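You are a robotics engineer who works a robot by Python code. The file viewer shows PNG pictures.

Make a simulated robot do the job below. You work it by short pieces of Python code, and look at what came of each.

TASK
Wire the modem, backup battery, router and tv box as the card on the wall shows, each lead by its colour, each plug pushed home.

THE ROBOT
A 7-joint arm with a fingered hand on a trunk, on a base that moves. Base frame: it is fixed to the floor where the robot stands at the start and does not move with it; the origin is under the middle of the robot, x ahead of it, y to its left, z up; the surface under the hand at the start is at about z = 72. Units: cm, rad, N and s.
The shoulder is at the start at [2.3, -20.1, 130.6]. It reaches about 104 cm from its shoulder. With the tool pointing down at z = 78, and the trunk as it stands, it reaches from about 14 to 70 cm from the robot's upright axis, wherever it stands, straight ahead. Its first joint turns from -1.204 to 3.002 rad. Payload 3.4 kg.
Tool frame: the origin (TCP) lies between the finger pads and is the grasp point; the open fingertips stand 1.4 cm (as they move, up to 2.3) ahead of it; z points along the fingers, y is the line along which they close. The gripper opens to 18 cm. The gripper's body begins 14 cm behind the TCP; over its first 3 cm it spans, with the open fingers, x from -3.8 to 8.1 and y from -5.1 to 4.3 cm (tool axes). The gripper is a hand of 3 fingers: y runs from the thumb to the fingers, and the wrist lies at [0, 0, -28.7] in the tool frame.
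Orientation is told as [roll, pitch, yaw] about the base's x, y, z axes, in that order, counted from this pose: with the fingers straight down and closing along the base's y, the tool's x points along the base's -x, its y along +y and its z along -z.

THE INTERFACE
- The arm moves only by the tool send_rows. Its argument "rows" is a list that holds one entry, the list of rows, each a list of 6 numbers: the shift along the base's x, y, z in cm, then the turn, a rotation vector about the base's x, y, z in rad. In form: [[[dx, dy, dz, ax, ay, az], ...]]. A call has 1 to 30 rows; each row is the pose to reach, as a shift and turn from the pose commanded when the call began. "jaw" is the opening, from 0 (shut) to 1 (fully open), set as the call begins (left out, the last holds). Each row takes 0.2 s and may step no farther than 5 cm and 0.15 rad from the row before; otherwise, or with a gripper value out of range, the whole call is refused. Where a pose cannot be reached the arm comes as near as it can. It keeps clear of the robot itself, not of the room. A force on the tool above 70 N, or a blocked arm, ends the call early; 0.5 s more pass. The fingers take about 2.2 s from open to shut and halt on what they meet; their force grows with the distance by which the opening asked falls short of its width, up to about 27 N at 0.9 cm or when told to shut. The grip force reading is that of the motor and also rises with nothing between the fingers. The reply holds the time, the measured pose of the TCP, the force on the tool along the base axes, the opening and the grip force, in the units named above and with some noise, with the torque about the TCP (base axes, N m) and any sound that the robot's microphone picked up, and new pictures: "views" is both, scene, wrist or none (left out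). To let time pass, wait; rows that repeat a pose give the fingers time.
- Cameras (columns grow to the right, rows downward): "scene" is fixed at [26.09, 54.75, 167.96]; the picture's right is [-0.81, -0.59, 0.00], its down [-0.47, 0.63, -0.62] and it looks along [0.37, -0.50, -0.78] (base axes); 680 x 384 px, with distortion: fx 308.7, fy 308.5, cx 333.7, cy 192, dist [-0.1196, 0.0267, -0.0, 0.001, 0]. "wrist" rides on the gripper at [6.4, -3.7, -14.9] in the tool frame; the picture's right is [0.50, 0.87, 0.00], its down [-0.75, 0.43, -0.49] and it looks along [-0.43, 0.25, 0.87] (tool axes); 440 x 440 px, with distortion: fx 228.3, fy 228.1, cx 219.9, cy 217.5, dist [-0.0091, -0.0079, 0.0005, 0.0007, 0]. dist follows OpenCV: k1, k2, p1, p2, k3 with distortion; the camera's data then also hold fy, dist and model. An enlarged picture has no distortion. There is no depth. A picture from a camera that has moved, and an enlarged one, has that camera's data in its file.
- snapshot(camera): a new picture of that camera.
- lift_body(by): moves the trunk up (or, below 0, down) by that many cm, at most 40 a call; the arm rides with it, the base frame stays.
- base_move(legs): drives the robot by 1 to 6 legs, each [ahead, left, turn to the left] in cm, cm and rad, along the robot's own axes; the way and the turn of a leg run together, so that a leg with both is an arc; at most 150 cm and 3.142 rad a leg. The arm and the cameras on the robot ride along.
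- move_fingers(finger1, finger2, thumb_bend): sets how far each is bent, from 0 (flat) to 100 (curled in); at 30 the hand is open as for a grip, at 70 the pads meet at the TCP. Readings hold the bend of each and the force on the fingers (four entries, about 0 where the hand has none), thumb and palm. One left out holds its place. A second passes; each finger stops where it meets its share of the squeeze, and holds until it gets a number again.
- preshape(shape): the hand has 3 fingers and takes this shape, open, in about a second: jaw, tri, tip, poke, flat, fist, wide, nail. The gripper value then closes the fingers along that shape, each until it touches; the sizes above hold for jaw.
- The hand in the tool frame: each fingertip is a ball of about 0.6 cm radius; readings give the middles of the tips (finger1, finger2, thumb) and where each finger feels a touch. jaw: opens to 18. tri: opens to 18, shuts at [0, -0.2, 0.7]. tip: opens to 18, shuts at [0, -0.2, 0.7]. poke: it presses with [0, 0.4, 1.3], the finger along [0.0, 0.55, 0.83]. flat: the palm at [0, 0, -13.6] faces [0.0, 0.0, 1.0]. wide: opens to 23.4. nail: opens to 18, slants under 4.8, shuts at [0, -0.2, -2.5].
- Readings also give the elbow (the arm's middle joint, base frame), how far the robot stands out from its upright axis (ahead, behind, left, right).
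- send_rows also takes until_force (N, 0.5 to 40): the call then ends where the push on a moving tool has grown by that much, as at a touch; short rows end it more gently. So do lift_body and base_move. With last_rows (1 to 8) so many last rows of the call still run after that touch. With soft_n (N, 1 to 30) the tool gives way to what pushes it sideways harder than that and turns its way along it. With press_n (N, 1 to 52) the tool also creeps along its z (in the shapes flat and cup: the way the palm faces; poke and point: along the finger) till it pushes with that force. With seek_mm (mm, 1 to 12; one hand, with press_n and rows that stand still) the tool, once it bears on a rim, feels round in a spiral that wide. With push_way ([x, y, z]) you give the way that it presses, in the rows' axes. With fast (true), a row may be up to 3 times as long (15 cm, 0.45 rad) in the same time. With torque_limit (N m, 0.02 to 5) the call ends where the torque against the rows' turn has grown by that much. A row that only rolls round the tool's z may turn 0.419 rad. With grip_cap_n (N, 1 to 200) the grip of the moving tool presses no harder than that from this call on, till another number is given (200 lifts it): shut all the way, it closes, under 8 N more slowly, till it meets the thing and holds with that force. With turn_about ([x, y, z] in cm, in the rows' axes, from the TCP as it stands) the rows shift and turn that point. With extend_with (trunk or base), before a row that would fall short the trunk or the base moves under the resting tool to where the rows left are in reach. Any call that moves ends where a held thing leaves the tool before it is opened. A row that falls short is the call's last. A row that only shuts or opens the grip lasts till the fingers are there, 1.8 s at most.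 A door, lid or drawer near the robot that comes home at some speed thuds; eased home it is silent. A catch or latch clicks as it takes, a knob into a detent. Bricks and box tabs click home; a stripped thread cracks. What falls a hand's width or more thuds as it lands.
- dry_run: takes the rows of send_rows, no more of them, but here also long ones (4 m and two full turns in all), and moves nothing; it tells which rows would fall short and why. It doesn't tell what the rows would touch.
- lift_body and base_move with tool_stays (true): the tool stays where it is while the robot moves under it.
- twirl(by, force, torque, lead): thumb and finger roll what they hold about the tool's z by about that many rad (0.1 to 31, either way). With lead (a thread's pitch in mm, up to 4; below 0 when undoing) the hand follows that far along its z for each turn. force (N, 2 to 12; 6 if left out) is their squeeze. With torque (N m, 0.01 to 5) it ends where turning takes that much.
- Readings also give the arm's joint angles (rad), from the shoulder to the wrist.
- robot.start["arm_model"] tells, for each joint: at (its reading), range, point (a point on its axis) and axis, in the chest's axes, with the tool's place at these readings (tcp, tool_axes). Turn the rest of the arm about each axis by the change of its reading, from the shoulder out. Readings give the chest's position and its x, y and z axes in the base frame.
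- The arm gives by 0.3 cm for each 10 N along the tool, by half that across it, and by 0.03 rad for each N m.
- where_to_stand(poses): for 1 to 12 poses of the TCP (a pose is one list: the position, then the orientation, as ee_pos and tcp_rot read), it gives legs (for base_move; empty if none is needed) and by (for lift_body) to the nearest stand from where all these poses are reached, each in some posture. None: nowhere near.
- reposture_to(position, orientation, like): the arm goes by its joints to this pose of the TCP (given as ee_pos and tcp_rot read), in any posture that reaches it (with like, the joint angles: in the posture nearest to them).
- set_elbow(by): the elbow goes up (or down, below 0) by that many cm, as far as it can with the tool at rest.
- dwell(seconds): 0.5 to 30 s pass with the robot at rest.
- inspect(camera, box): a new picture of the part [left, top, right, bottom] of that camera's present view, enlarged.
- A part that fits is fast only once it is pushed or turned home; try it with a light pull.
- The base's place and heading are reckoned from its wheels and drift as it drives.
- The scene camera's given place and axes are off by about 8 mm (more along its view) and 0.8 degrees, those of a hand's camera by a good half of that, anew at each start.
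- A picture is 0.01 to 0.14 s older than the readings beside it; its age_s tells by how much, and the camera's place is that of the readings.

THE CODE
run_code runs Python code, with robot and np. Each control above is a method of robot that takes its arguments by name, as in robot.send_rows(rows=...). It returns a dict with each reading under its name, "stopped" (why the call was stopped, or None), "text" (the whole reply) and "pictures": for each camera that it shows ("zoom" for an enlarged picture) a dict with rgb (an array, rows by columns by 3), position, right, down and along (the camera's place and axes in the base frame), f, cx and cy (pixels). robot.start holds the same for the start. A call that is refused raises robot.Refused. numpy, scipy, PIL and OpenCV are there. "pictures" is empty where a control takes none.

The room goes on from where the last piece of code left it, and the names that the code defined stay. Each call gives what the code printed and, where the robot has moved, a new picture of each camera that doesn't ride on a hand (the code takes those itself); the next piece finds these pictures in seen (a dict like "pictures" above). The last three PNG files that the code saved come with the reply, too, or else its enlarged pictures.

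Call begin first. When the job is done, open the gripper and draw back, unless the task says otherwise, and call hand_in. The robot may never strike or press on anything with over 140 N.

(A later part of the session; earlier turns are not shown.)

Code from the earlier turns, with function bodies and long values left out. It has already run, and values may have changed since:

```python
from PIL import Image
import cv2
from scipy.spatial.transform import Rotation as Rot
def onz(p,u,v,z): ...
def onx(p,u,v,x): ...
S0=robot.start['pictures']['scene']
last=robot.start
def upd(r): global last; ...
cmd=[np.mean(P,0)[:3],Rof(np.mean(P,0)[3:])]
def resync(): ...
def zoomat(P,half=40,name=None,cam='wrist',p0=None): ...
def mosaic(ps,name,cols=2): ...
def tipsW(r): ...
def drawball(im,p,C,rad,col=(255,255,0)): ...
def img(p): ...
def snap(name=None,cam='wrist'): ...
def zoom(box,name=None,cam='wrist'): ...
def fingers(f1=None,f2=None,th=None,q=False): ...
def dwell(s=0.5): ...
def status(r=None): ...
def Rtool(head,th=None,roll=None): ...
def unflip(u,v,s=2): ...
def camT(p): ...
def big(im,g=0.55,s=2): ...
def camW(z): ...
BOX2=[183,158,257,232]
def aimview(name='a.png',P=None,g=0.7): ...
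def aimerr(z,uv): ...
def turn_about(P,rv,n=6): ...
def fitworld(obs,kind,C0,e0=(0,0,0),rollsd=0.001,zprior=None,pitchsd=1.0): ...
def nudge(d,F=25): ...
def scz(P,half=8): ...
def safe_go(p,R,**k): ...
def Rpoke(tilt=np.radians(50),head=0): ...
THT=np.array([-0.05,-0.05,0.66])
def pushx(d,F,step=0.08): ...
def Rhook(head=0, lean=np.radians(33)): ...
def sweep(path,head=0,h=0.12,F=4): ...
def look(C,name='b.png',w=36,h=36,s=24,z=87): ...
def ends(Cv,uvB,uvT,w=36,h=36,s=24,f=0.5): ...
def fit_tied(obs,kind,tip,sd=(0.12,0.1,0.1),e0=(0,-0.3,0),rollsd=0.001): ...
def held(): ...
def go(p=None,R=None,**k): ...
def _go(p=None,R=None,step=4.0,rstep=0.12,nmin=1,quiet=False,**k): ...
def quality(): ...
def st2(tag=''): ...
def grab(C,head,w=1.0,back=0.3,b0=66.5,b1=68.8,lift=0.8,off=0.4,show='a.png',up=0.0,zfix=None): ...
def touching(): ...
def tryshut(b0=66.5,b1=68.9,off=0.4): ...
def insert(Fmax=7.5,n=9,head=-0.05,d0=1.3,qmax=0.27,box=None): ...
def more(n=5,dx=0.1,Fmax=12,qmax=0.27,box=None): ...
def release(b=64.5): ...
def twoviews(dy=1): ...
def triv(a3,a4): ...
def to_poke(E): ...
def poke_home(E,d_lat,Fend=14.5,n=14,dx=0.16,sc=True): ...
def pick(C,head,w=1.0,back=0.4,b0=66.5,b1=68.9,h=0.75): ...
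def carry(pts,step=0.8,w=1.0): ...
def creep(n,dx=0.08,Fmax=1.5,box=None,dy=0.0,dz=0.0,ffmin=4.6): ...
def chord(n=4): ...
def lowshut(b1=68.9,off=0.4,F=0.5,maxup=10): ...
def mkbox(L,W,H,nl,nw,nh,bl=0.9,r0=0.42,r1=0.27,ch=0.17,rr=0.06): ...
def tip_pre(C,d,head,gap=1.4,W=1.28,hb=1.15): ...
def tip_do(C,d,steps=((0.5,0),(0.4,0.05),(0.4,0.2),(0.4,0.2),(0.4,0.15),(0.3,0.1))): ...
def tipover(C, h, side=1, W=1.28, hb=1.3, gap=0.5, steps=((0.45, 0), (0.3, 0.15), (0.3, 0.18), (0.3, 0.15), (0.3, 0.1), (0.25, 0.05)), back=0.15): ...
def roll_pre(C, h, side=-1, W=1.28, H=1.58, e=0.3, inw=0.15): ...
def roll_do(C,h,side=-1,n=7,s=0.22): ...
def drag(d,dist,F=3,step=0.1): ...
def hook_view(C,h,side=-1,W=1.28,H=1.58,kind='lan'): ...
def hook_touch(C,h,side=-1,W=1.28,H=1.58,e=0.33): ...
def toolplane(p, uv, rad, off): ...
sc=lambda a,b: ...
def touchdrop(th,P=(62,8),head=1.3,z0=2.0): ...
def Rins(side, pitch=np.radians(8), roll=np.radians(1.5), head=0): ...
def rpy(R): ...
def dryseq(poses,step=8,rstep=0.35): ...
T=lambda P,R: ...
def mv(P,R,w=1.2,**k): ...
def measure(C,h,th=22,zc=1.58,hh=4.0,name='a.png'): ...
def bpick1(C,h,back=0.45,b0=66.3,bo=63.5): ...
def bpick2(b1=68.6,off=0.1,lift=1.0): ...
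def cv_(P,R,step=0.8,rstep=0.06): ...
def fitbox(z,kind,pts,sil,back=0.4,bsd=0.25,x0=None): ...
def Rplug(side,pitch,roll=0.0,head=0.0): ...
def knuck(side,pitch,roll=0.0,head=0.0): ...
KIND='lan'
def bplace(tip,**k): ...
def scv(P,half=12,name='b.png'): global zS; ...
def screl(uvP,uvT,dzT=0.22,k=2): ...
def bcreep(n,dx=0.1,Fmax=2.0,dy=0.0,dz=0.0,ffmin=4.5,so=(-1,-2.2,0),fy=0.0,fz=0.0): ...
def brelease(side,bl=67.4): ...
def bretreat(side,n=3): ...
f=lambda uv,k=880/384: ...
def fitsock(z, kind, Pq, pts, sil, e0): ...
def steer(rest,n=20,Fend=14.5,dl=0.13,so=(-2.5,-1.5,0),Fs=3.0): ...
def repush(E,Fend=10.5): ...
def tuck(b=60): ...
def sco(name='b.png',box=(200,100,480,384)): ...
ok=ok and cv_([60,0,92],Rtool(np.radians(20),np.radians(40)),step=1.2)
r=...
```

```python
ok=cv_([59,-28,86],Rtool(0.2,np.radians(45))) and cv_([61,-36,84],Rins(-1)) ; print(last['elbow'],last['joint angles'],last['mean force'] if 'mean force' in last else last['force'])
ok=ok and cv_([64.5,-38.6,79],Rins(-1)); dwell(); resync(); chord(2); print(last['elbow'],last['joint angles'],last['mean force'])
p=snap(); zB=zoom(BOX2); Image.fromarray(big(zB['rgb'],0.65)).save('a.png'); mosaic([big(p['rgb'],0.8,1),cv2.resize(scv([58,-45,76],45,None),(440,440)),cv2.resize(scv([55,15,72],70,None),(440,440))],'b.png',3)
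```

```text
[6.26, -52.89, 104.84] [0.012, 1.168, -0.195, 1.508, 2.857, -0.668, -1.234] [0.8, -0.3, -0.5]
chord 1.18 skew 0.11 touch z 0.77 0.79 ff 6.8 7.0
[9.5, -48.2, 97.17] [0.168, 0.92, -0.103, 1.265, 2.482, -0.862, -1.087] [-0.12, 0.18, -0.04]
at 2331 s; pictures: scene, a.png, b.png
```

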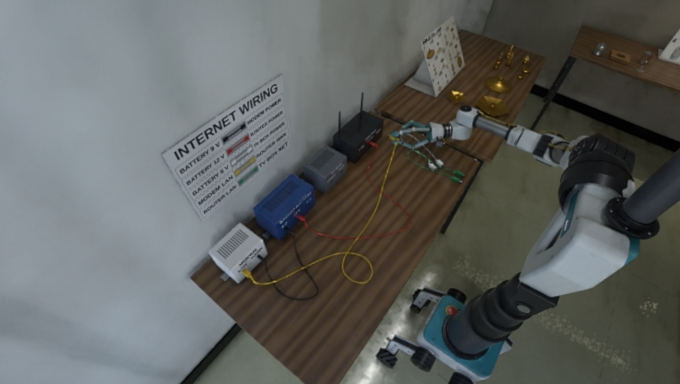

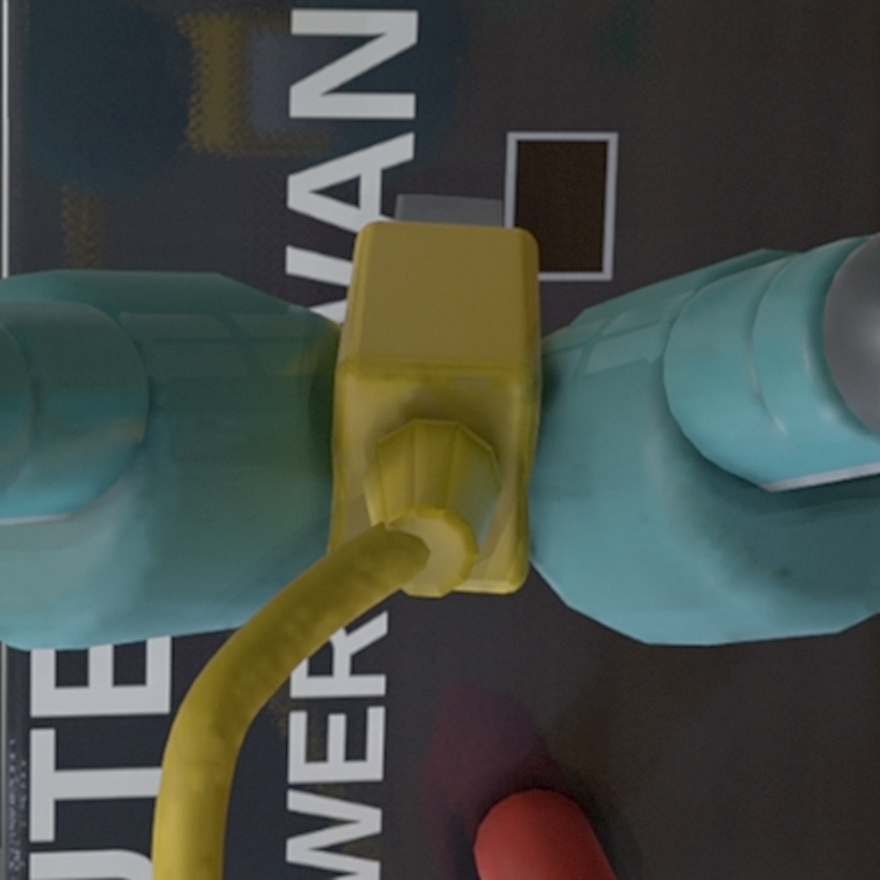

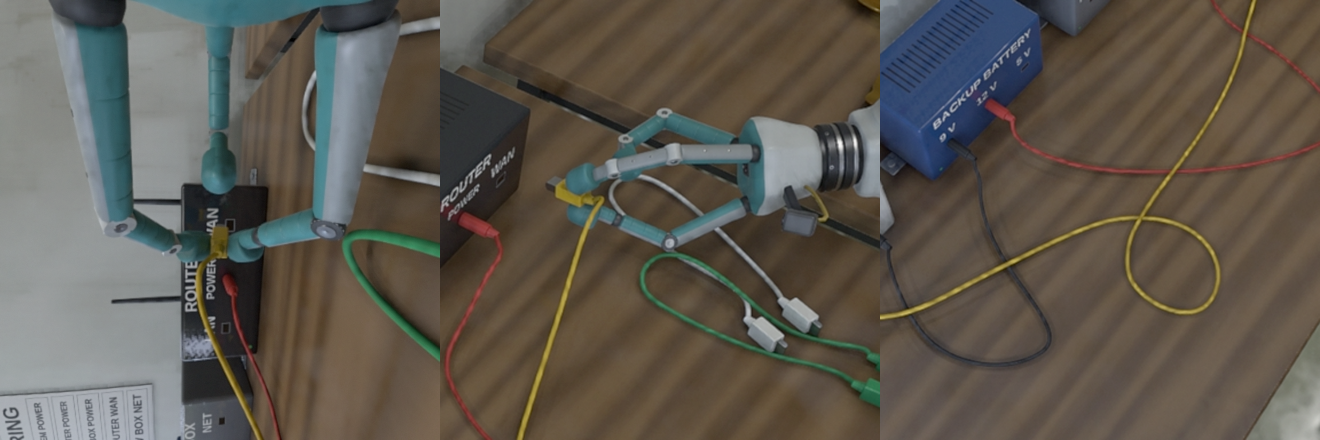

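```python
SIDE=-1
HC,HR=fitbox(zB,KIND,[((-1.4,0,0),(433,484)),((-2.32,0,0),(432,553))],[('body',u) for u in [(378,223),(515,228),(347,300),(334,420),(330,545),(480,593),(510,593),(528,560),(538,300),(540,400)]]+[('nose',(405,195)),('nose',(495,200)),('nose',(397,210)),('nose',(502,212))],back=0.35,bsd=0.06)
for pt in (6,7,8): print(pt,[knuck(SIDE,np.radians(pt),np.radians(r)) for r in (0,2,-2)])
PITCH=np.radians(7.5); PROLL=np.radians(1.5)
PORT=np.array([72.3,-38.6,76.68]); PORT=aimerr(zB,(559,205))
bplace(PORT+[-3,0,0.5]); bplace(PORT+[-1.3,0,0],nmin=4,step=0.4); dwell(); chord(1); print(last['mean force'],last['finger forces'],cmd[0],last['ee_pos'],last['joint angles'])
zD=aimview(g=0.65); scv(PORT+[-1,0,0],7);
```

```text
in hand: offset [ 0.48 -0.07  0.18] roll,pitch,yaw [0.035, -0.125, -0.033] res [-0.2, 0.5, 0.8, 2.2, -1.5, -1.4, -1.4, -1.1, -0.7, -1.8, -2.3, -2.5, -1.0, -0.6, 0.9, 0.3, -0.4, -0.0, -2.5, -0.3, -0.3] sd [0.055, 0.007, 0.016, 0.011, 0.005, 0.004]
6 [np.float64(0.19), np.float64(0.33), np.float64(0.06)]
7 [np.float64(0.37), np.float64(0.51), np.float64(0.24)]
8 [np.float64(0.55), np.float64(0.7), np.float64(0.42)]
port [ 72.3  -38.71  76.58] minus tip [ 4.65  0.42 -1.77]
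chord 1.23 skew 0.20 touch z 0.82 0.79 ff 6.8 6.9
[0.12, 0.0, -0.36] [6.8, 0.0, 0.0, 0.0, 6.9, 0.1] [ 67.79 -39.56  77.2 ] [67.69, -39.6, 77.34] [0.482, 0.791, -0.169, 0.873, 2.328, -1.176, -1.175]
at 2336 s; pictures: scene, a.png, b.png
```

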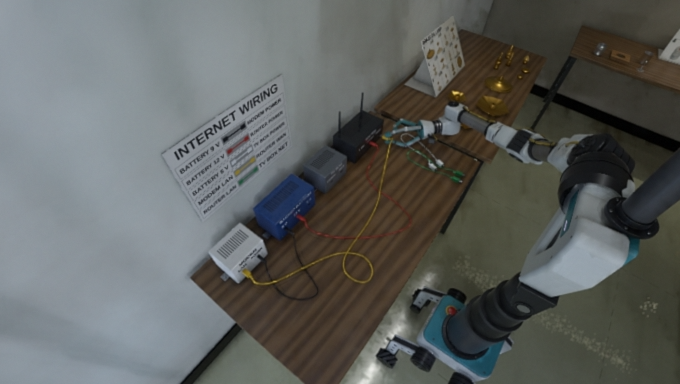

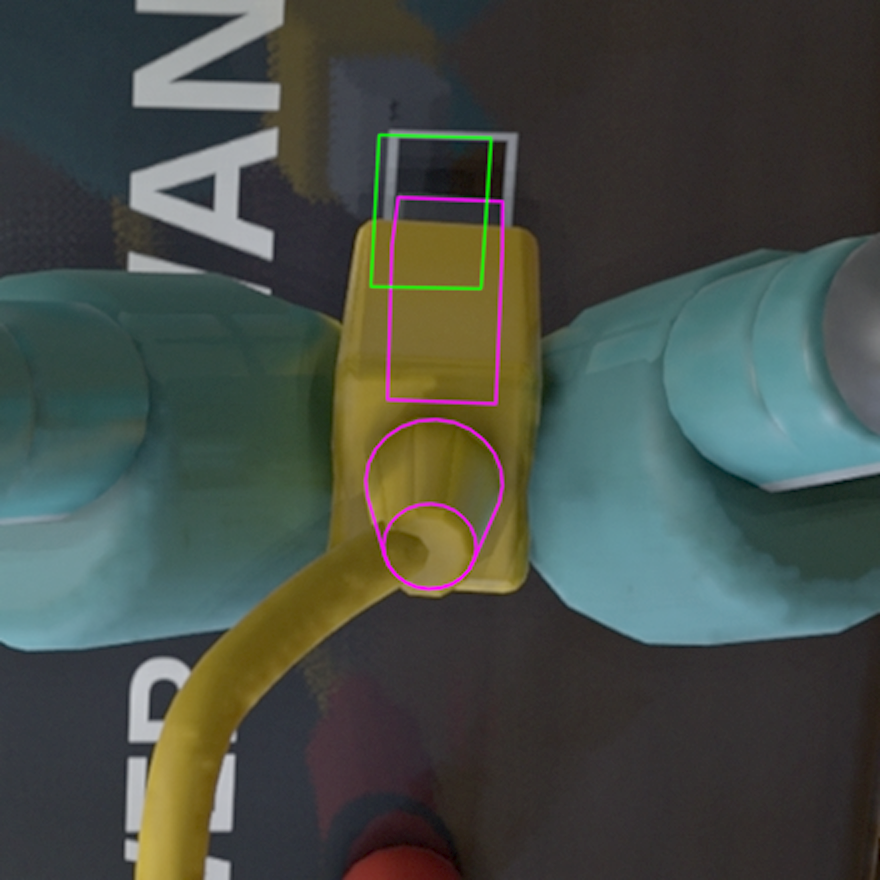

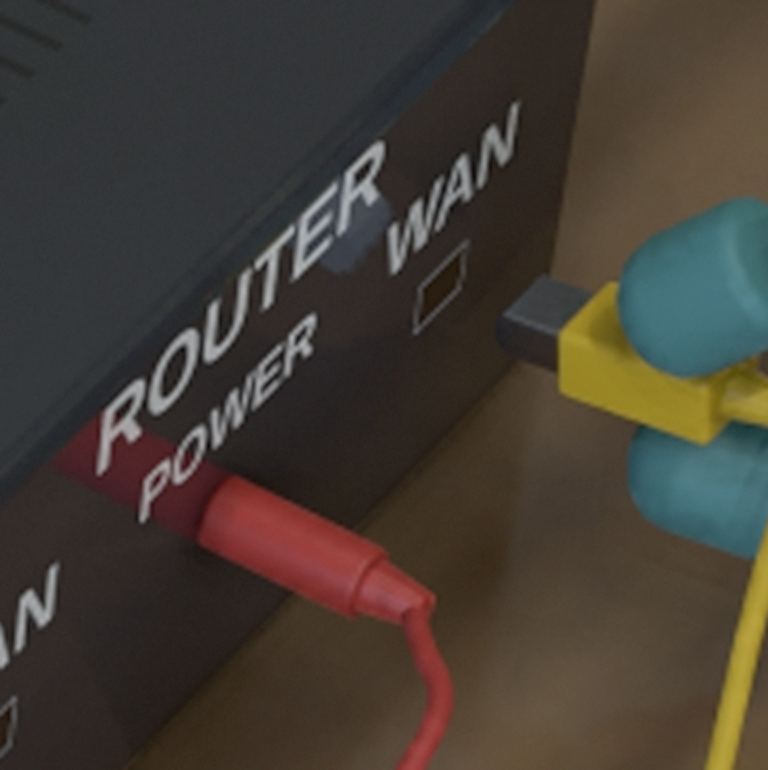

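```python
PORT[0]=72.48; PORT=aimerr(zD,(450,216))
bplace(PORT+[-0.5,0,0],nmin=5,step=0.3); dwell(); chord(1); print(last['mean force'],last['finger forces'],cmd[0],last['ee_pos'])
zD=aimview(g=0.65); scv(PORT+[-1,0,0],6);
```

```text
port [ 72.48 -38.62  76.4 ] minus tip [ 1.48  0.09 -0.19]
chord 1.27 skew 0.14 touch z 0.84 0.75 ff 6.8 7.0
[0.27, -0.42, -0.11] [6.8, 0.0, 0.0, 0.0, 7.0, 0.0] [ 68.77 -39.47  77.02] [68.73, -39.42, 77.09]
at 2338 s; pictures: scene, a.png, b.png
```

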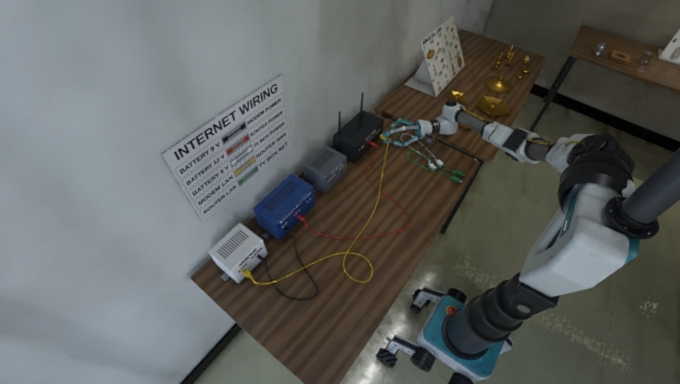

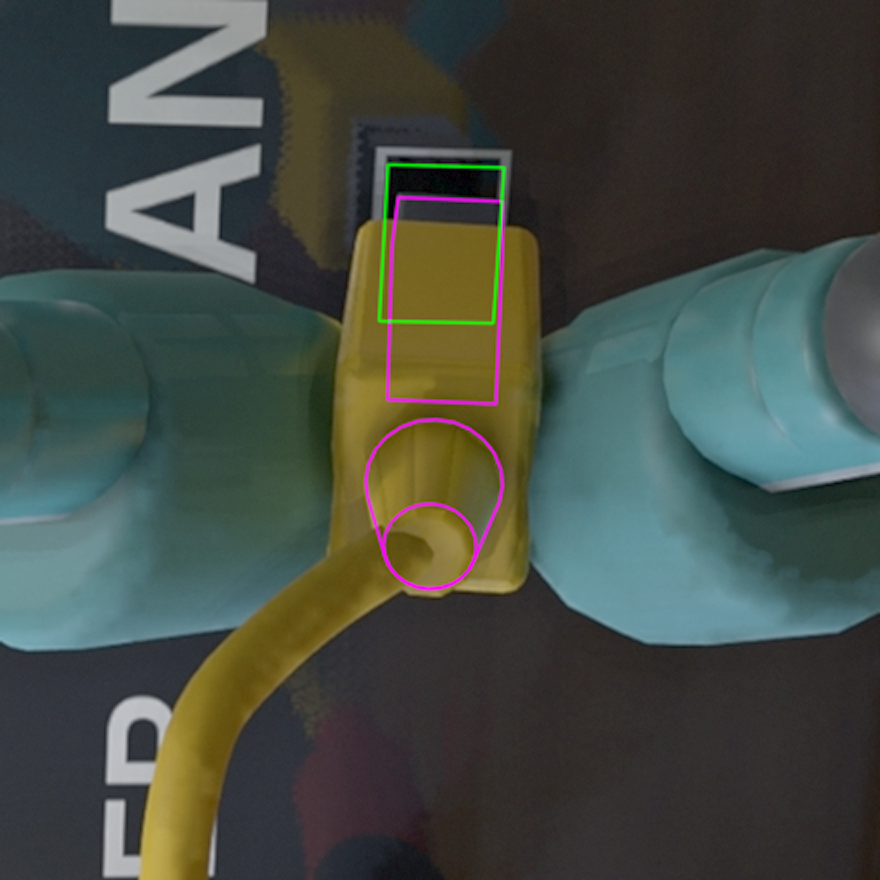

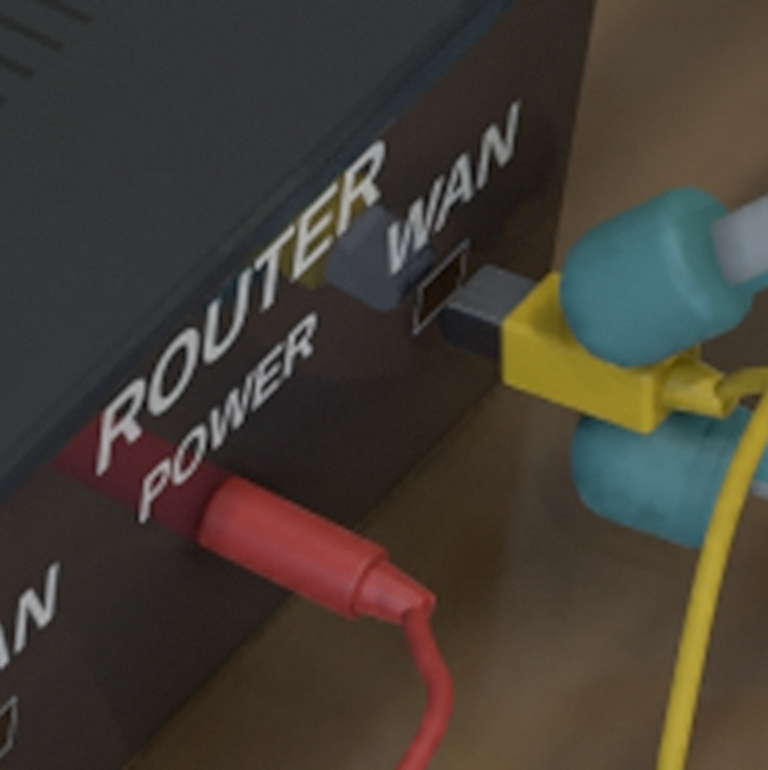

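```python
PORT=aimerr(zD,(440,238)); bplace(PORT+[-0.25,0,0],nmin=3); dwell()
bcreep(16,dx=0.1,Fmax=6.8,so=(-1,0,0),ffmin=5.0)
```

```text
port [ 72.48 -38.68  76.41] minus tip [ 0.5  -0.05  0.01]
cmd [ 69.12 -39.52  77.03] ee [69.07, -39.44, 77.08] F [0.14, 0.06, 0.03] ff 6.7 6.9 heard None touch [[0.68, 0.23, 0.79], [0.23, -0.95, 0.73]]
   depth -0.15
cmd [ 69.22 -39.52  77.03] ee [69.1, -39.43, 77.08] F [0.29, -0.3, 0.13] ff 6.8 7.0 heard None touch [[0.68, 0.18, 0.76], [0.19, -0.98, 0.76]]
   depth -0.05
cmd [ 69.32 -39.52  77.03] ee [69.19, -39.34, 76.94] F [-0.45, -0.08, 0.18] ff 7.1 6.8 heard None touch [[0.71, 0.16, 0.79], [0.24, -0.88, 0.78]]
   depth 0.05
cmd [ 69.42 -39.52  77.03] ee [69.26, -39.62, 77.02] F [-1.41, 0.25, 0.16] ff 7.1 7.0 heard None touch [[0.8, 0.17, 0.83], [0.15, -0.99, 0.76]]
   depth 0.15
cmd [ 69.52 -39.52  77.03] ee [69.34, -39.42, 77.05] F [-2.84, 0.33, 0.01] ff 7.1 7.3 heard None touch [[0.8, 0.22, 0.82], [0.18, -0.97, 0.78]]
   depth 0.25
cmd [ 69.62 -39.52  77.03] ee [69.56, -39.43, 77.24] F [-3.06, 0.09, 0.38] ff 7.2 7.5 heard None touch [[0.72, 0.28, 0.77], [0.27, -0.93, 0.74]]
   depth 0.35
cmd [ 69.72 -39.52  77.03] ee [69.57, -39.47, 77.19] F [-2.93, 0.02, -0.15] ff 7.1 7.8 heard None touch [[0.78, 0.15, 0.8], [0.19, -1.01, 0.76]]
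   depth 0.45
cmd [ 69.82 -39.52  77.03] ee [69.83, -39.54, 77.05] F [-2.89, 0.11, -0.86] ff 7.1 8.1 heard None touch [[0.81, 0.16, 0.72], [0.24, -1.03, 0.8]]
   depth 0.55
cmd [ 69.92 -39.52  77.03] ee [69.89, -39.59, 77.16] F [-2.1, 0.09, -2.0] ff 1.7 2.2 heard None touch [[0.92, 0.13, 0.87], [0.26, -0.91, 0.86]]
   depth 0.65
at 2353 s; pictures: scene, a.png
```

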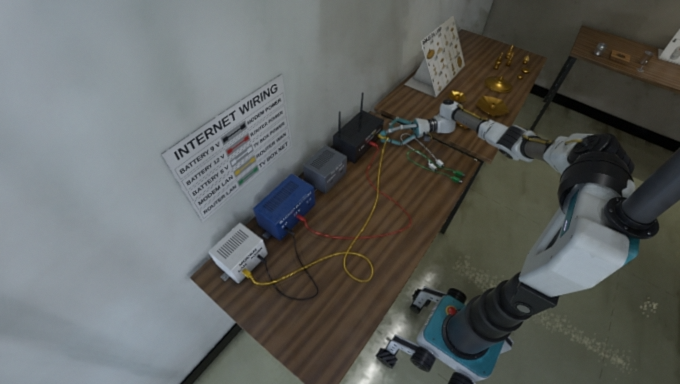

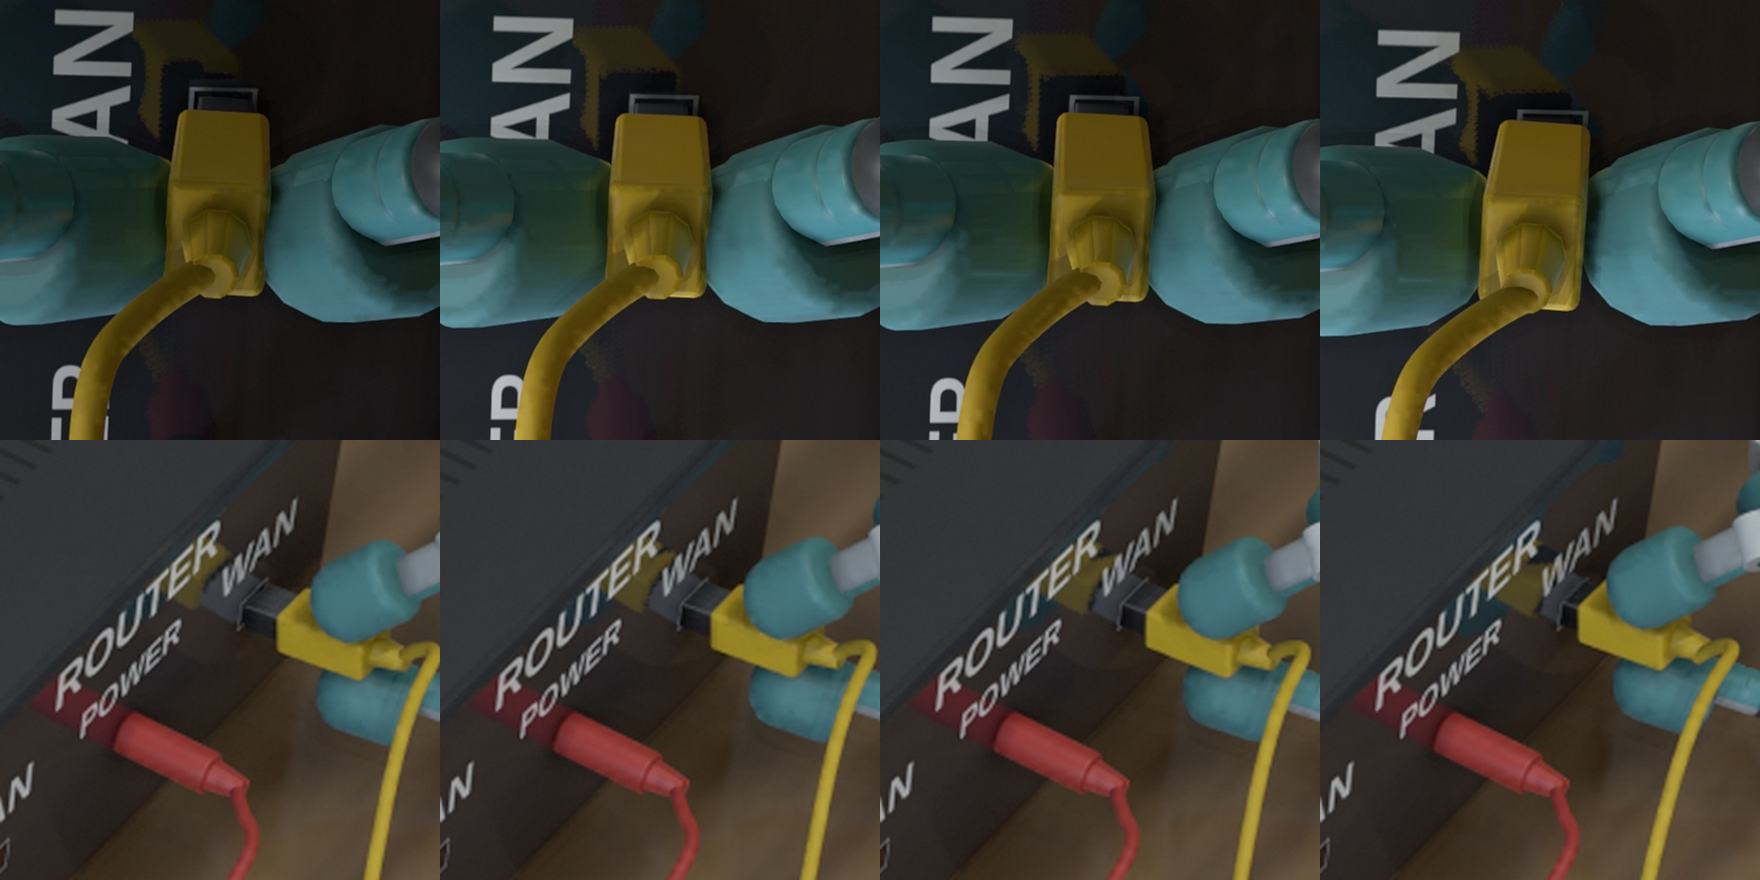

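```python
for i in range(2): dwell(1); print(last['finger forces'],last['mean force'],last['fingertips'],last.get('touch'))
nudge([0,0,-0.12]); 
mosaic([big(zoom(BOX2)['rgb'],0.65,1),cv2.resize(scv(PORT+[-1,0,0],6,None),(440,440))],'a.png')
```

```text
[4.3, 0.0, 0.0, 0.1, 7.5, 0.0] [-0.74, 0.72, -1.86] [[0.96, 0.8, 0.73], [-1.39, 0.73, -4.56], [-0.07, -0.93, 0.74]] [[0.79, 0.46, 0.74], None, [0.22, -0.75, 0.71]]
[5.1, 0.1, 0.1, 0.1, 6.4, 0.1] [-0.7, -0.46, -1.52] [[1.06, 0.49, 0.78], [-1.39, 0.73, -4.56], [-0.03, -1.3, 0.86]] [[0.89, 0.3, 0.85], None, [0.19, -1.03, 0.81]]
cmd [ 69.92 -39.52  76.91] ee [69.9, -39.53, 76.81] F [0.42, -0.48, -0.54] ff 2.2 3.7 heard None touch [[0.83, 0.24, 0.87], [0.15, -0.86, 0.73]]
at 2358 s; pictures: scene, a.png
```

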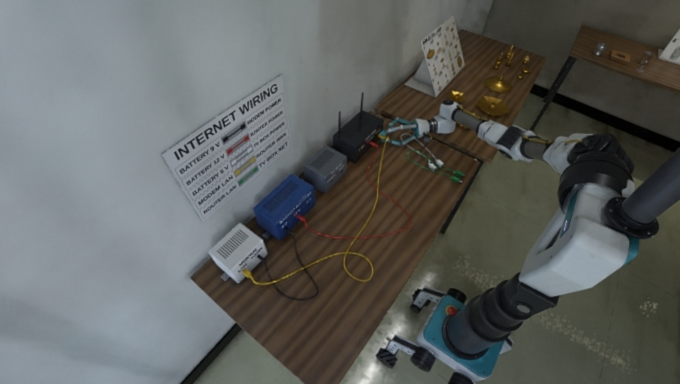

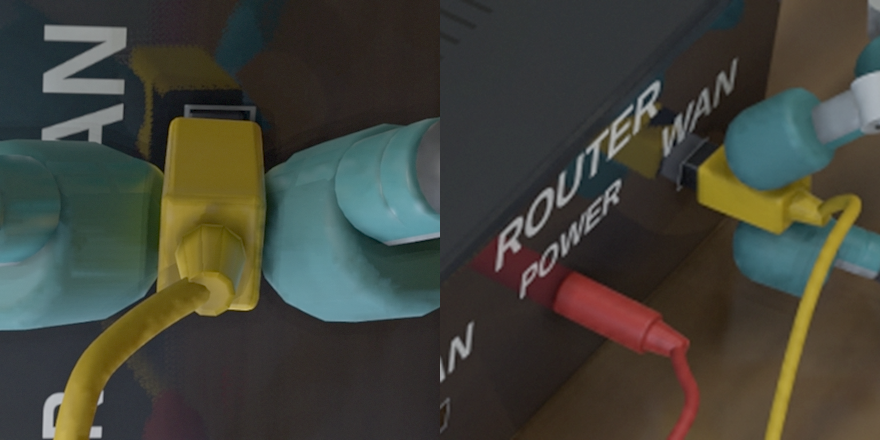

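```python
bcreep(4,dx=0.1,Fmax=6.5,so=(-1,0,0),ffmin=-1,dz=-0.02)
```

```text
cmd [ 70.02 -39.52  76.89] ee [69.85, -39.57, 76.96] F [-0.39, -0.27, -1.32] ff 5.0 6.1 heard None touch [[0.9, 0.27, 0.79], [0.1, -0.76, 0.69]]
   depth 0.75
cmd [ 70.12 -39.52  76.87] ee [69.95, -39.56, 76.88] F [-2.48, -0.19, -0.72] ff 4.9 6.4 heard None touch [[0.94, 0.31, 0.79], [0.15, -0.86, 0.69]]
   depth 0.85
cmd [ 70.22 -39.52  76.85] ee [70.01, -39.53, 76.82] F [-2.15, 0.33, -0.87] ff 4.9 6.6 heard None touch [[0.91, 0.11, 0.85], [0.21, -0.82, 0.62]]
   depth 0.95
cmd [ 70.32 -39.52  76.83] ee [70.11, -39.57, 76.92] F [-2.73, -0.21, -1.21] ff 5.1 7.0 heard None touch [[0.91, 0.21, 0.79], [0.18, -0.87, 0.76]]
   depth 1.05
at 2363 s; pictures: scene, a.png
```

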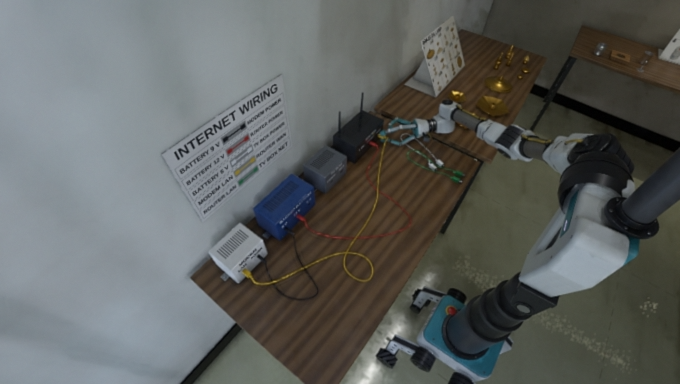

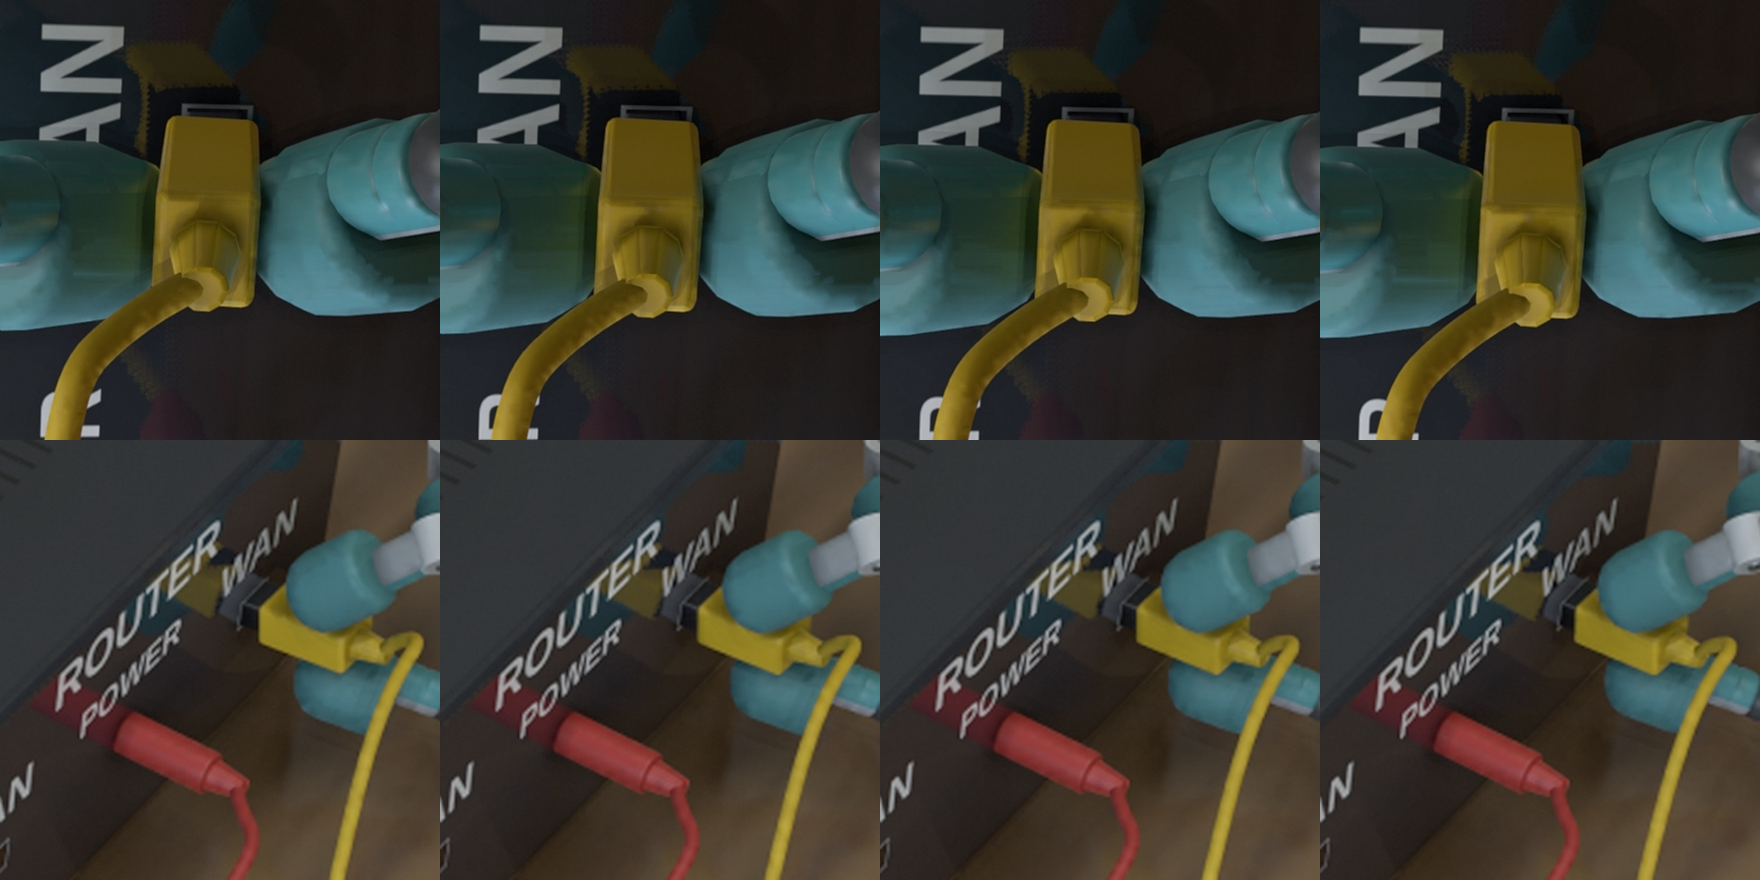

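```python
bcreep(7,dx=0.1,Fmax=6.3,so=(-1,0,0),ffmin=3,dz=-0.012)
```

```text
cmd [ 70.42 -39.52  76.81] ee [70.21, -39.45, 76.88] F [-3.46, 0.15, -1.91] ff 5.1 7.0 heard None touch [[0.9, 0.23, 0.77], [0.17, -0.88, 0.69]]
   depth 1.15
cmd [ 70.52 -39.52  76.8 ] ee [70.35, -39.52, 76.85] F [-3.58, 0.26, -2.23] ff 4.7 7.6 heard None touch [[0.96, 0.16, 0.83], [0.19, -0.87, 0.69]]
   depth 1.25
cmd [ 70.62 -39.52  76.79] ee [70.5, -39.64, 76.78] F [-4.16, 0.04, -1.03] ff 1.0 5.7 heard None touch [[0.72, 0.29, 0.79], [0.16, -0.93, 0.85]]
   depth 1.35
at 2367 s; pictures: scene, a.png
```

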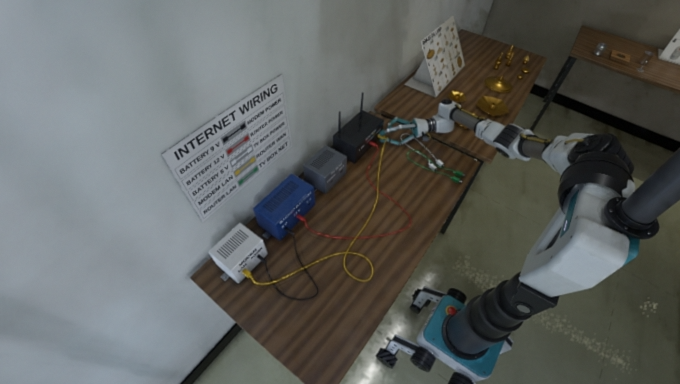

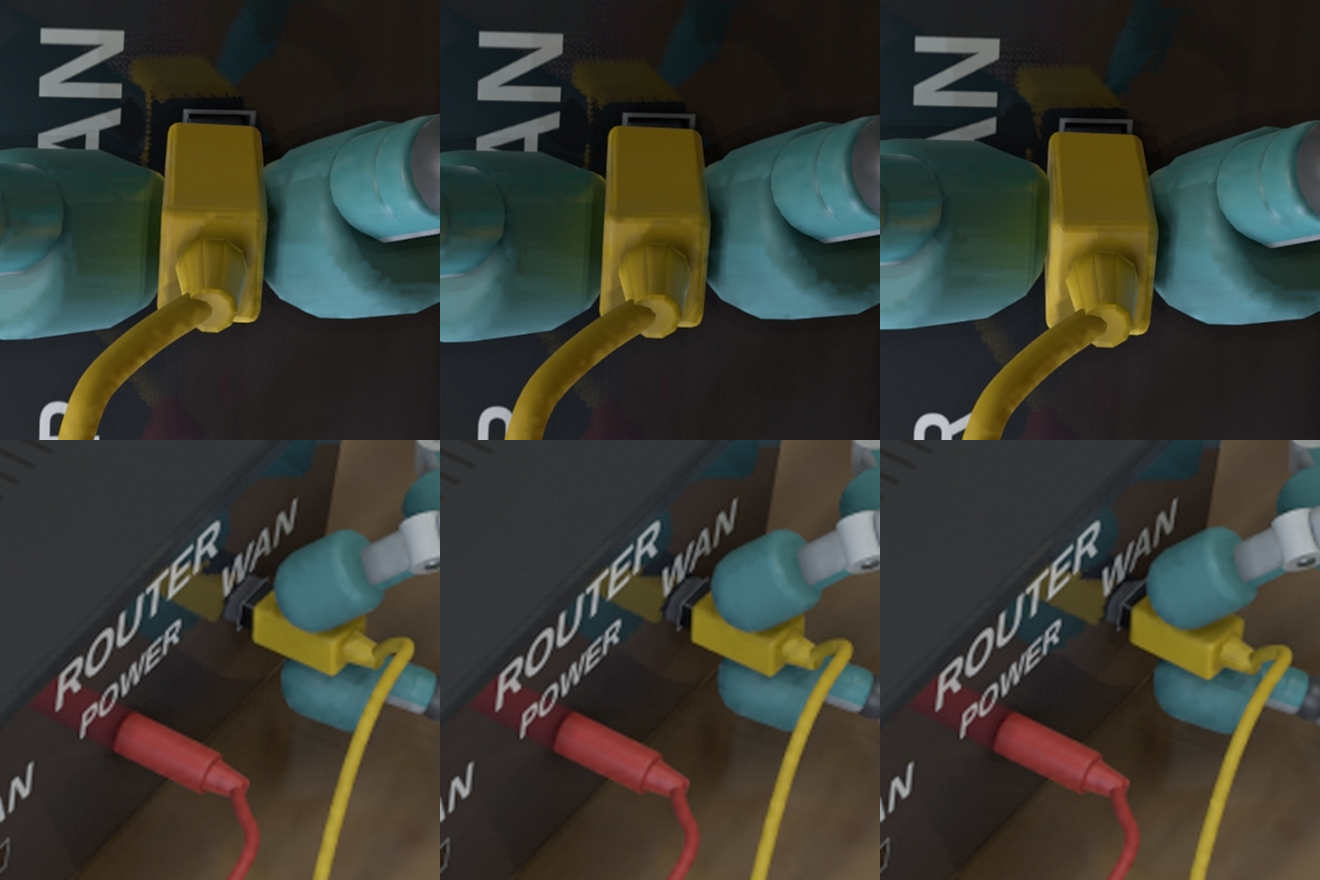

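```python
def brelease(side,b1=67.5,b2=66.0,so=(-2.5,0,0)):
    k=0 if side>0 else 2
    if side>0: fingers(b1,None,62,q=True)
    else: fingers(62,None,b1,q=True)
    dwell(); print(last['finger forces'],last['mean force'],last.get('touch')); resync()
    B=tipsW(last)[k]; d=np.array([-0.75,0.65*side,0]); ax=np.cross(d,[0,0,1]); ax/=np.linalg.norm(ax)
    Q=Rot.from_rotvec(ax*0.09).as_matrix(); go(B+Q@(cmd[0]-B)-[0,0,0.15],Q@cmd[1],nmin=5,quiet=True,until_force=5); dwell()
    if side>0: fingers(b2,None,None,q=True)
    else: fingers(None,None,b2,q=True)
    dwell(); print(last['finger forces'],last['mean force'],last.get('touch'))
    if max(last['finger forces'])<0.6:
        go(cmd[0]+1.5*d,step=0.25,until_force=3,quiet=True); dwell(); print(last['finger forces'],last['mean force'])
        go(cmd[0]+2.5*d+[0,0,0.5],step=0.5,until_force=3,quiet=True); dwell(); print(last['finger forces'],last['mean force'])
    z=zoomat(PORT+[-2,0,0],37); mosaic([big(z['rgb'],0.65),cv2.resize(scv(PORT+so,9,None),(880,880))],'a.png'); return z
z3=brelease(-1)
```

```text
[0.0, 0.1, 0.1, 0.1, 4.5, 0.0] [2.81, -0.1, 3.31] [None, None, [0.21, -0.93, 0.62]]
[0.0, 0.0, 0.0, 0.0, 0.1, 0.1] [-0.12, 0.12, -0.37] None
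[0.0, 0.0, 0.1, 0.0, 0.0, 0.1] [0.02, 0.02, -0.37]
[0.1, 0.0, 0.0, 0.0, 0.0, 0.1] [-0.36, 0.25, -0.04]
at 2378 s; pictures: scene, a.png
```

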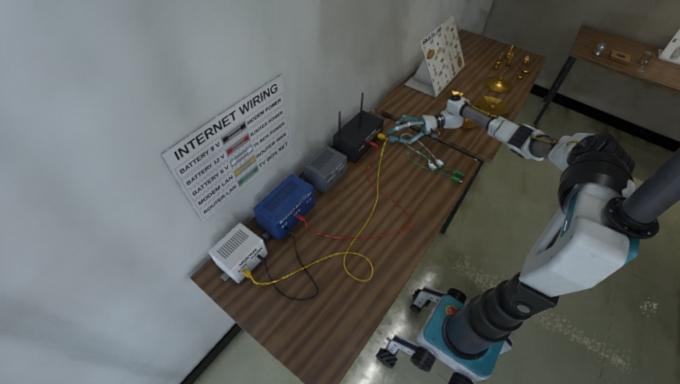

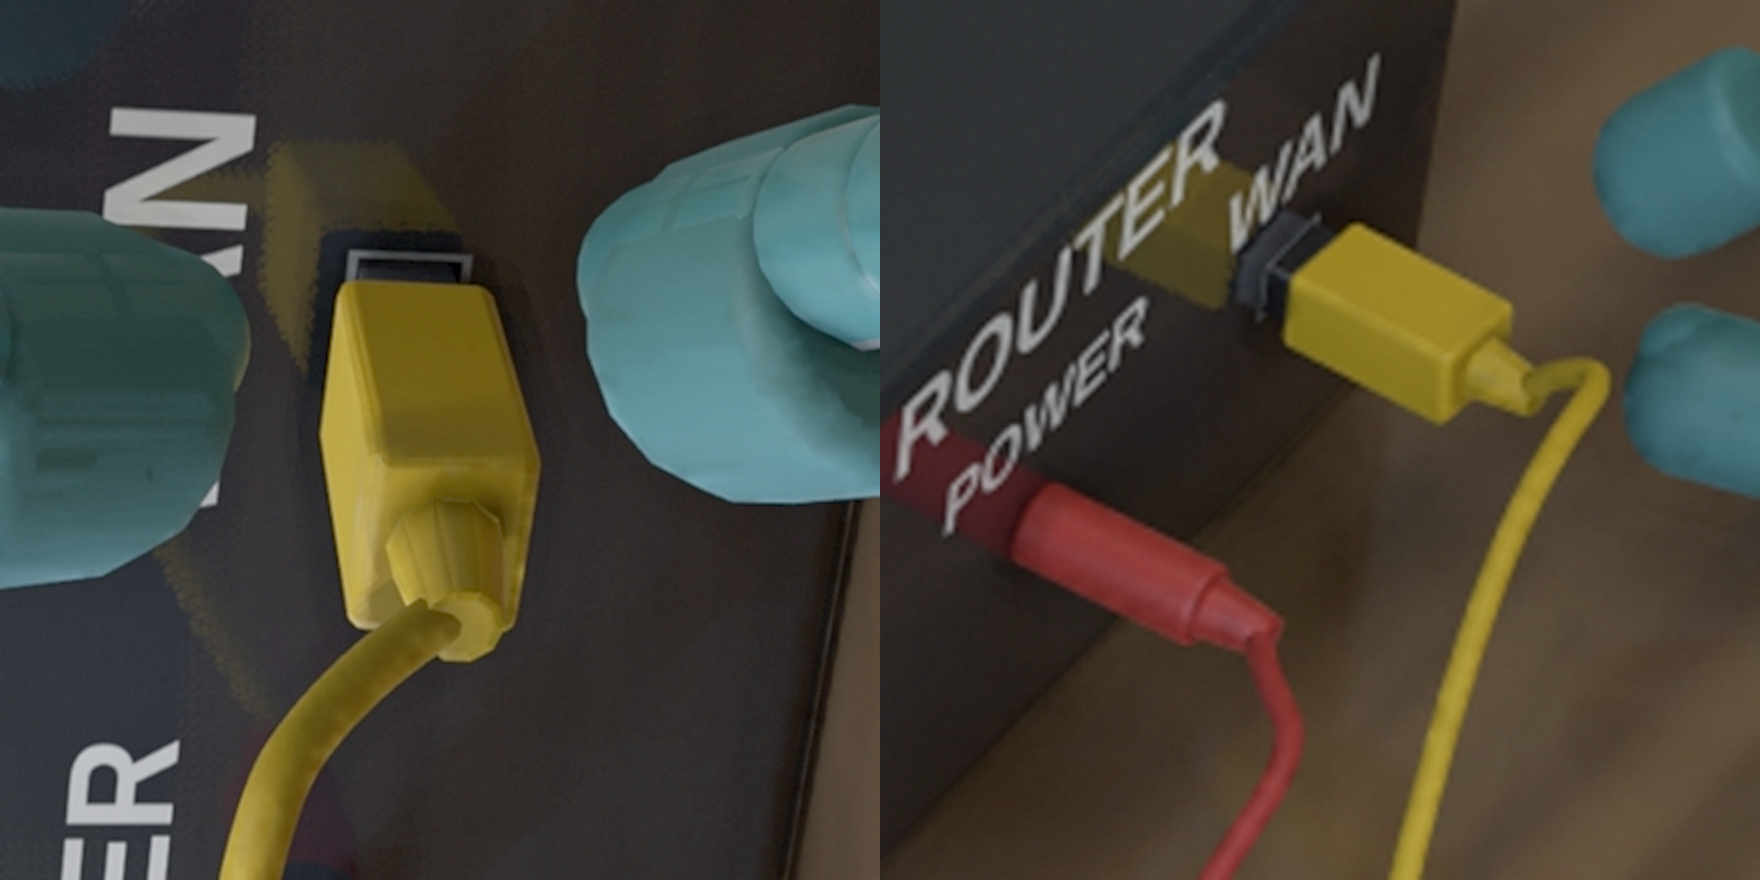

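```python
Pw=onx(z3,*unflip(408,335),72.4); E=onx(z3,*unflip(463,627),72.4-4.22); print(Pw,E,E-Pw)
go(cmd[0]+[-2,-2,5],step=1.2,quiet=True,until_force=4)
r=mv([60,-42,87],Rtool(0,np.radians(45)))
def to_poke2(E):
    upd(robot.preshape(shape='poke')); dwell(1.5); resync(); R=Rpoke()
    if safe_go(E+[-6,0,5]-R@THT,R,step=1.5,quiet=True) is None: return
    dwell(); resync(); go(E+[-3.2,0,0.3]-R@THT,R,step=0.7,quiet=True,until_force=3); go(E+[-2.2,0,0.0]-R@THT,R,step=0.3,quiet=True,until_force=3); dwell()
    z=zoomat(E+[1,0,0],42); q=camW(z); im=img(z); drawball(im,q,E,0.27); drawball(im,q,cmd[0]+cmd[1]@THT,0.6)
    mosaic([big(im,0.7),cv2.resize(scv(E+[0.5,0,0],9,None),(880,880))],'a.png'); print(last['elbow'],last['mean force']); return z
zQ=to_poke2(E)
```

```text
[ 72.4  -38.65  76.34] [ 68.18 -38.32  76.56] [-4.22  0.33  0.22]
[8.71, -48.26, 96.68] [0.09, 0.14, -0.11]
at 2395 s; pictures: scene, a.png
```

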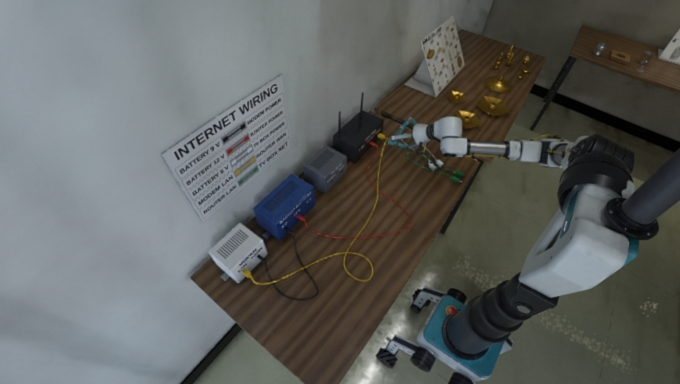

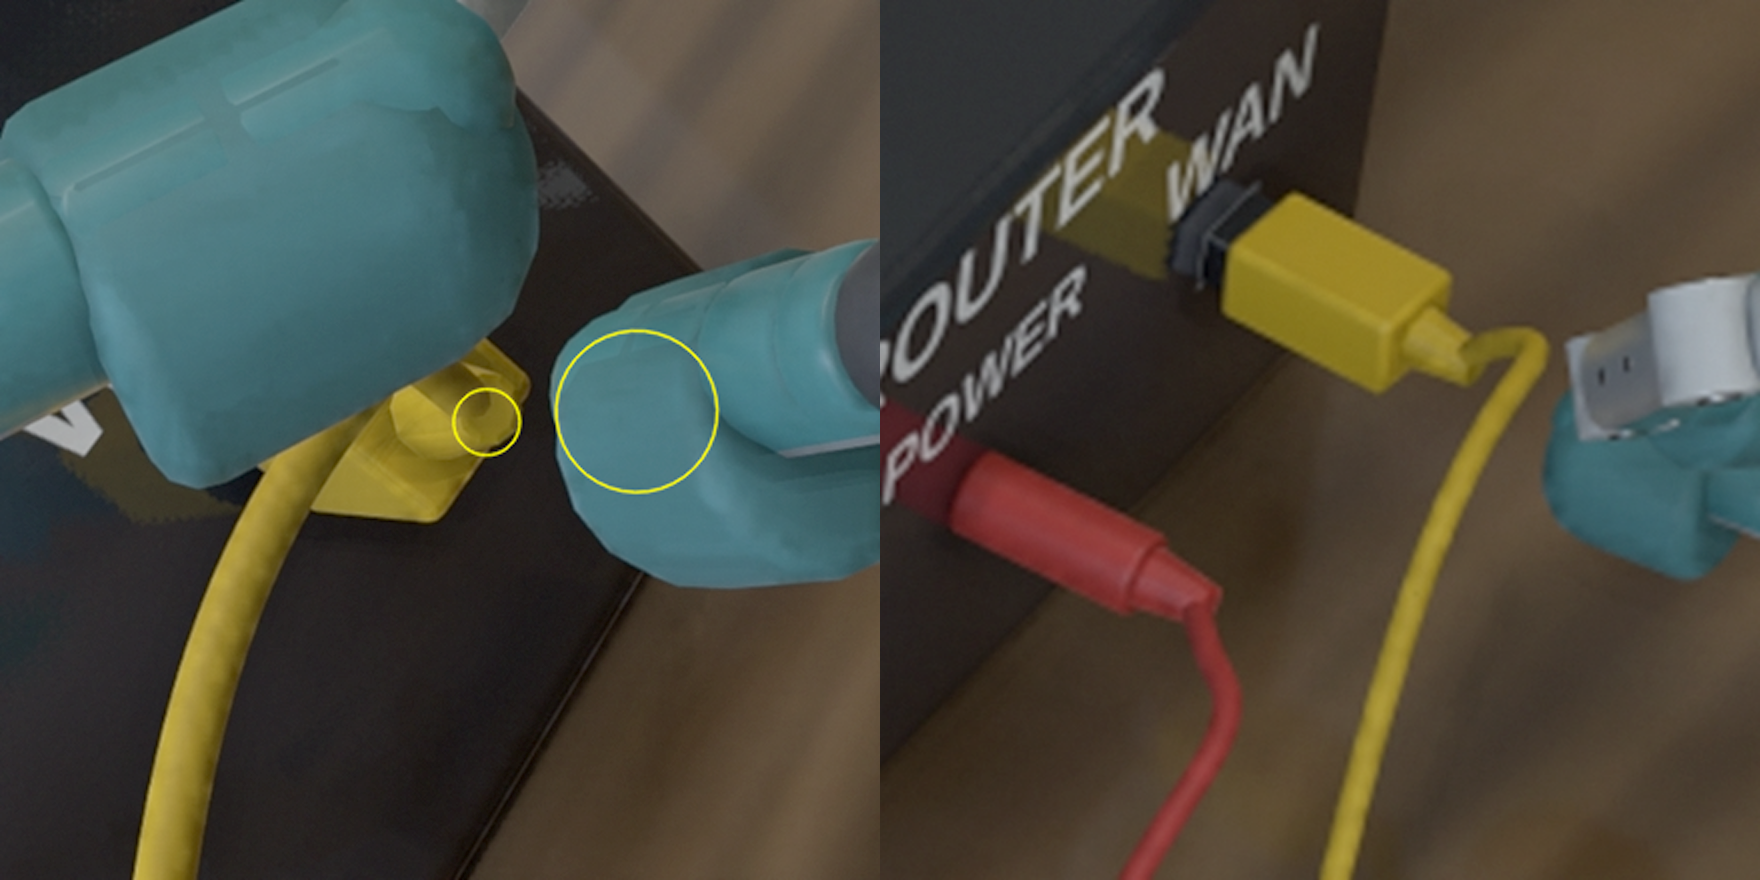

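```python
print(E, THT)
status()
```

```text
[ 68.18 -38.32  76.56] [-0.05 -0.05  0.66]
pos [65.52, -38.29, 77.1] F [0.09, 0.14, -0.11] tips [[1.33, 0.74, -4.54], [-1.39, 0.73, -4.56], [0.02, -0.01, 0.72]] bend [74.0, 74.0, 70.0] ff [0.1, 0.0, 0.0, 0.1, 0.0, 0.0] touch None snd []
at 2395 s; pictures: none, as the robot has not moved
```

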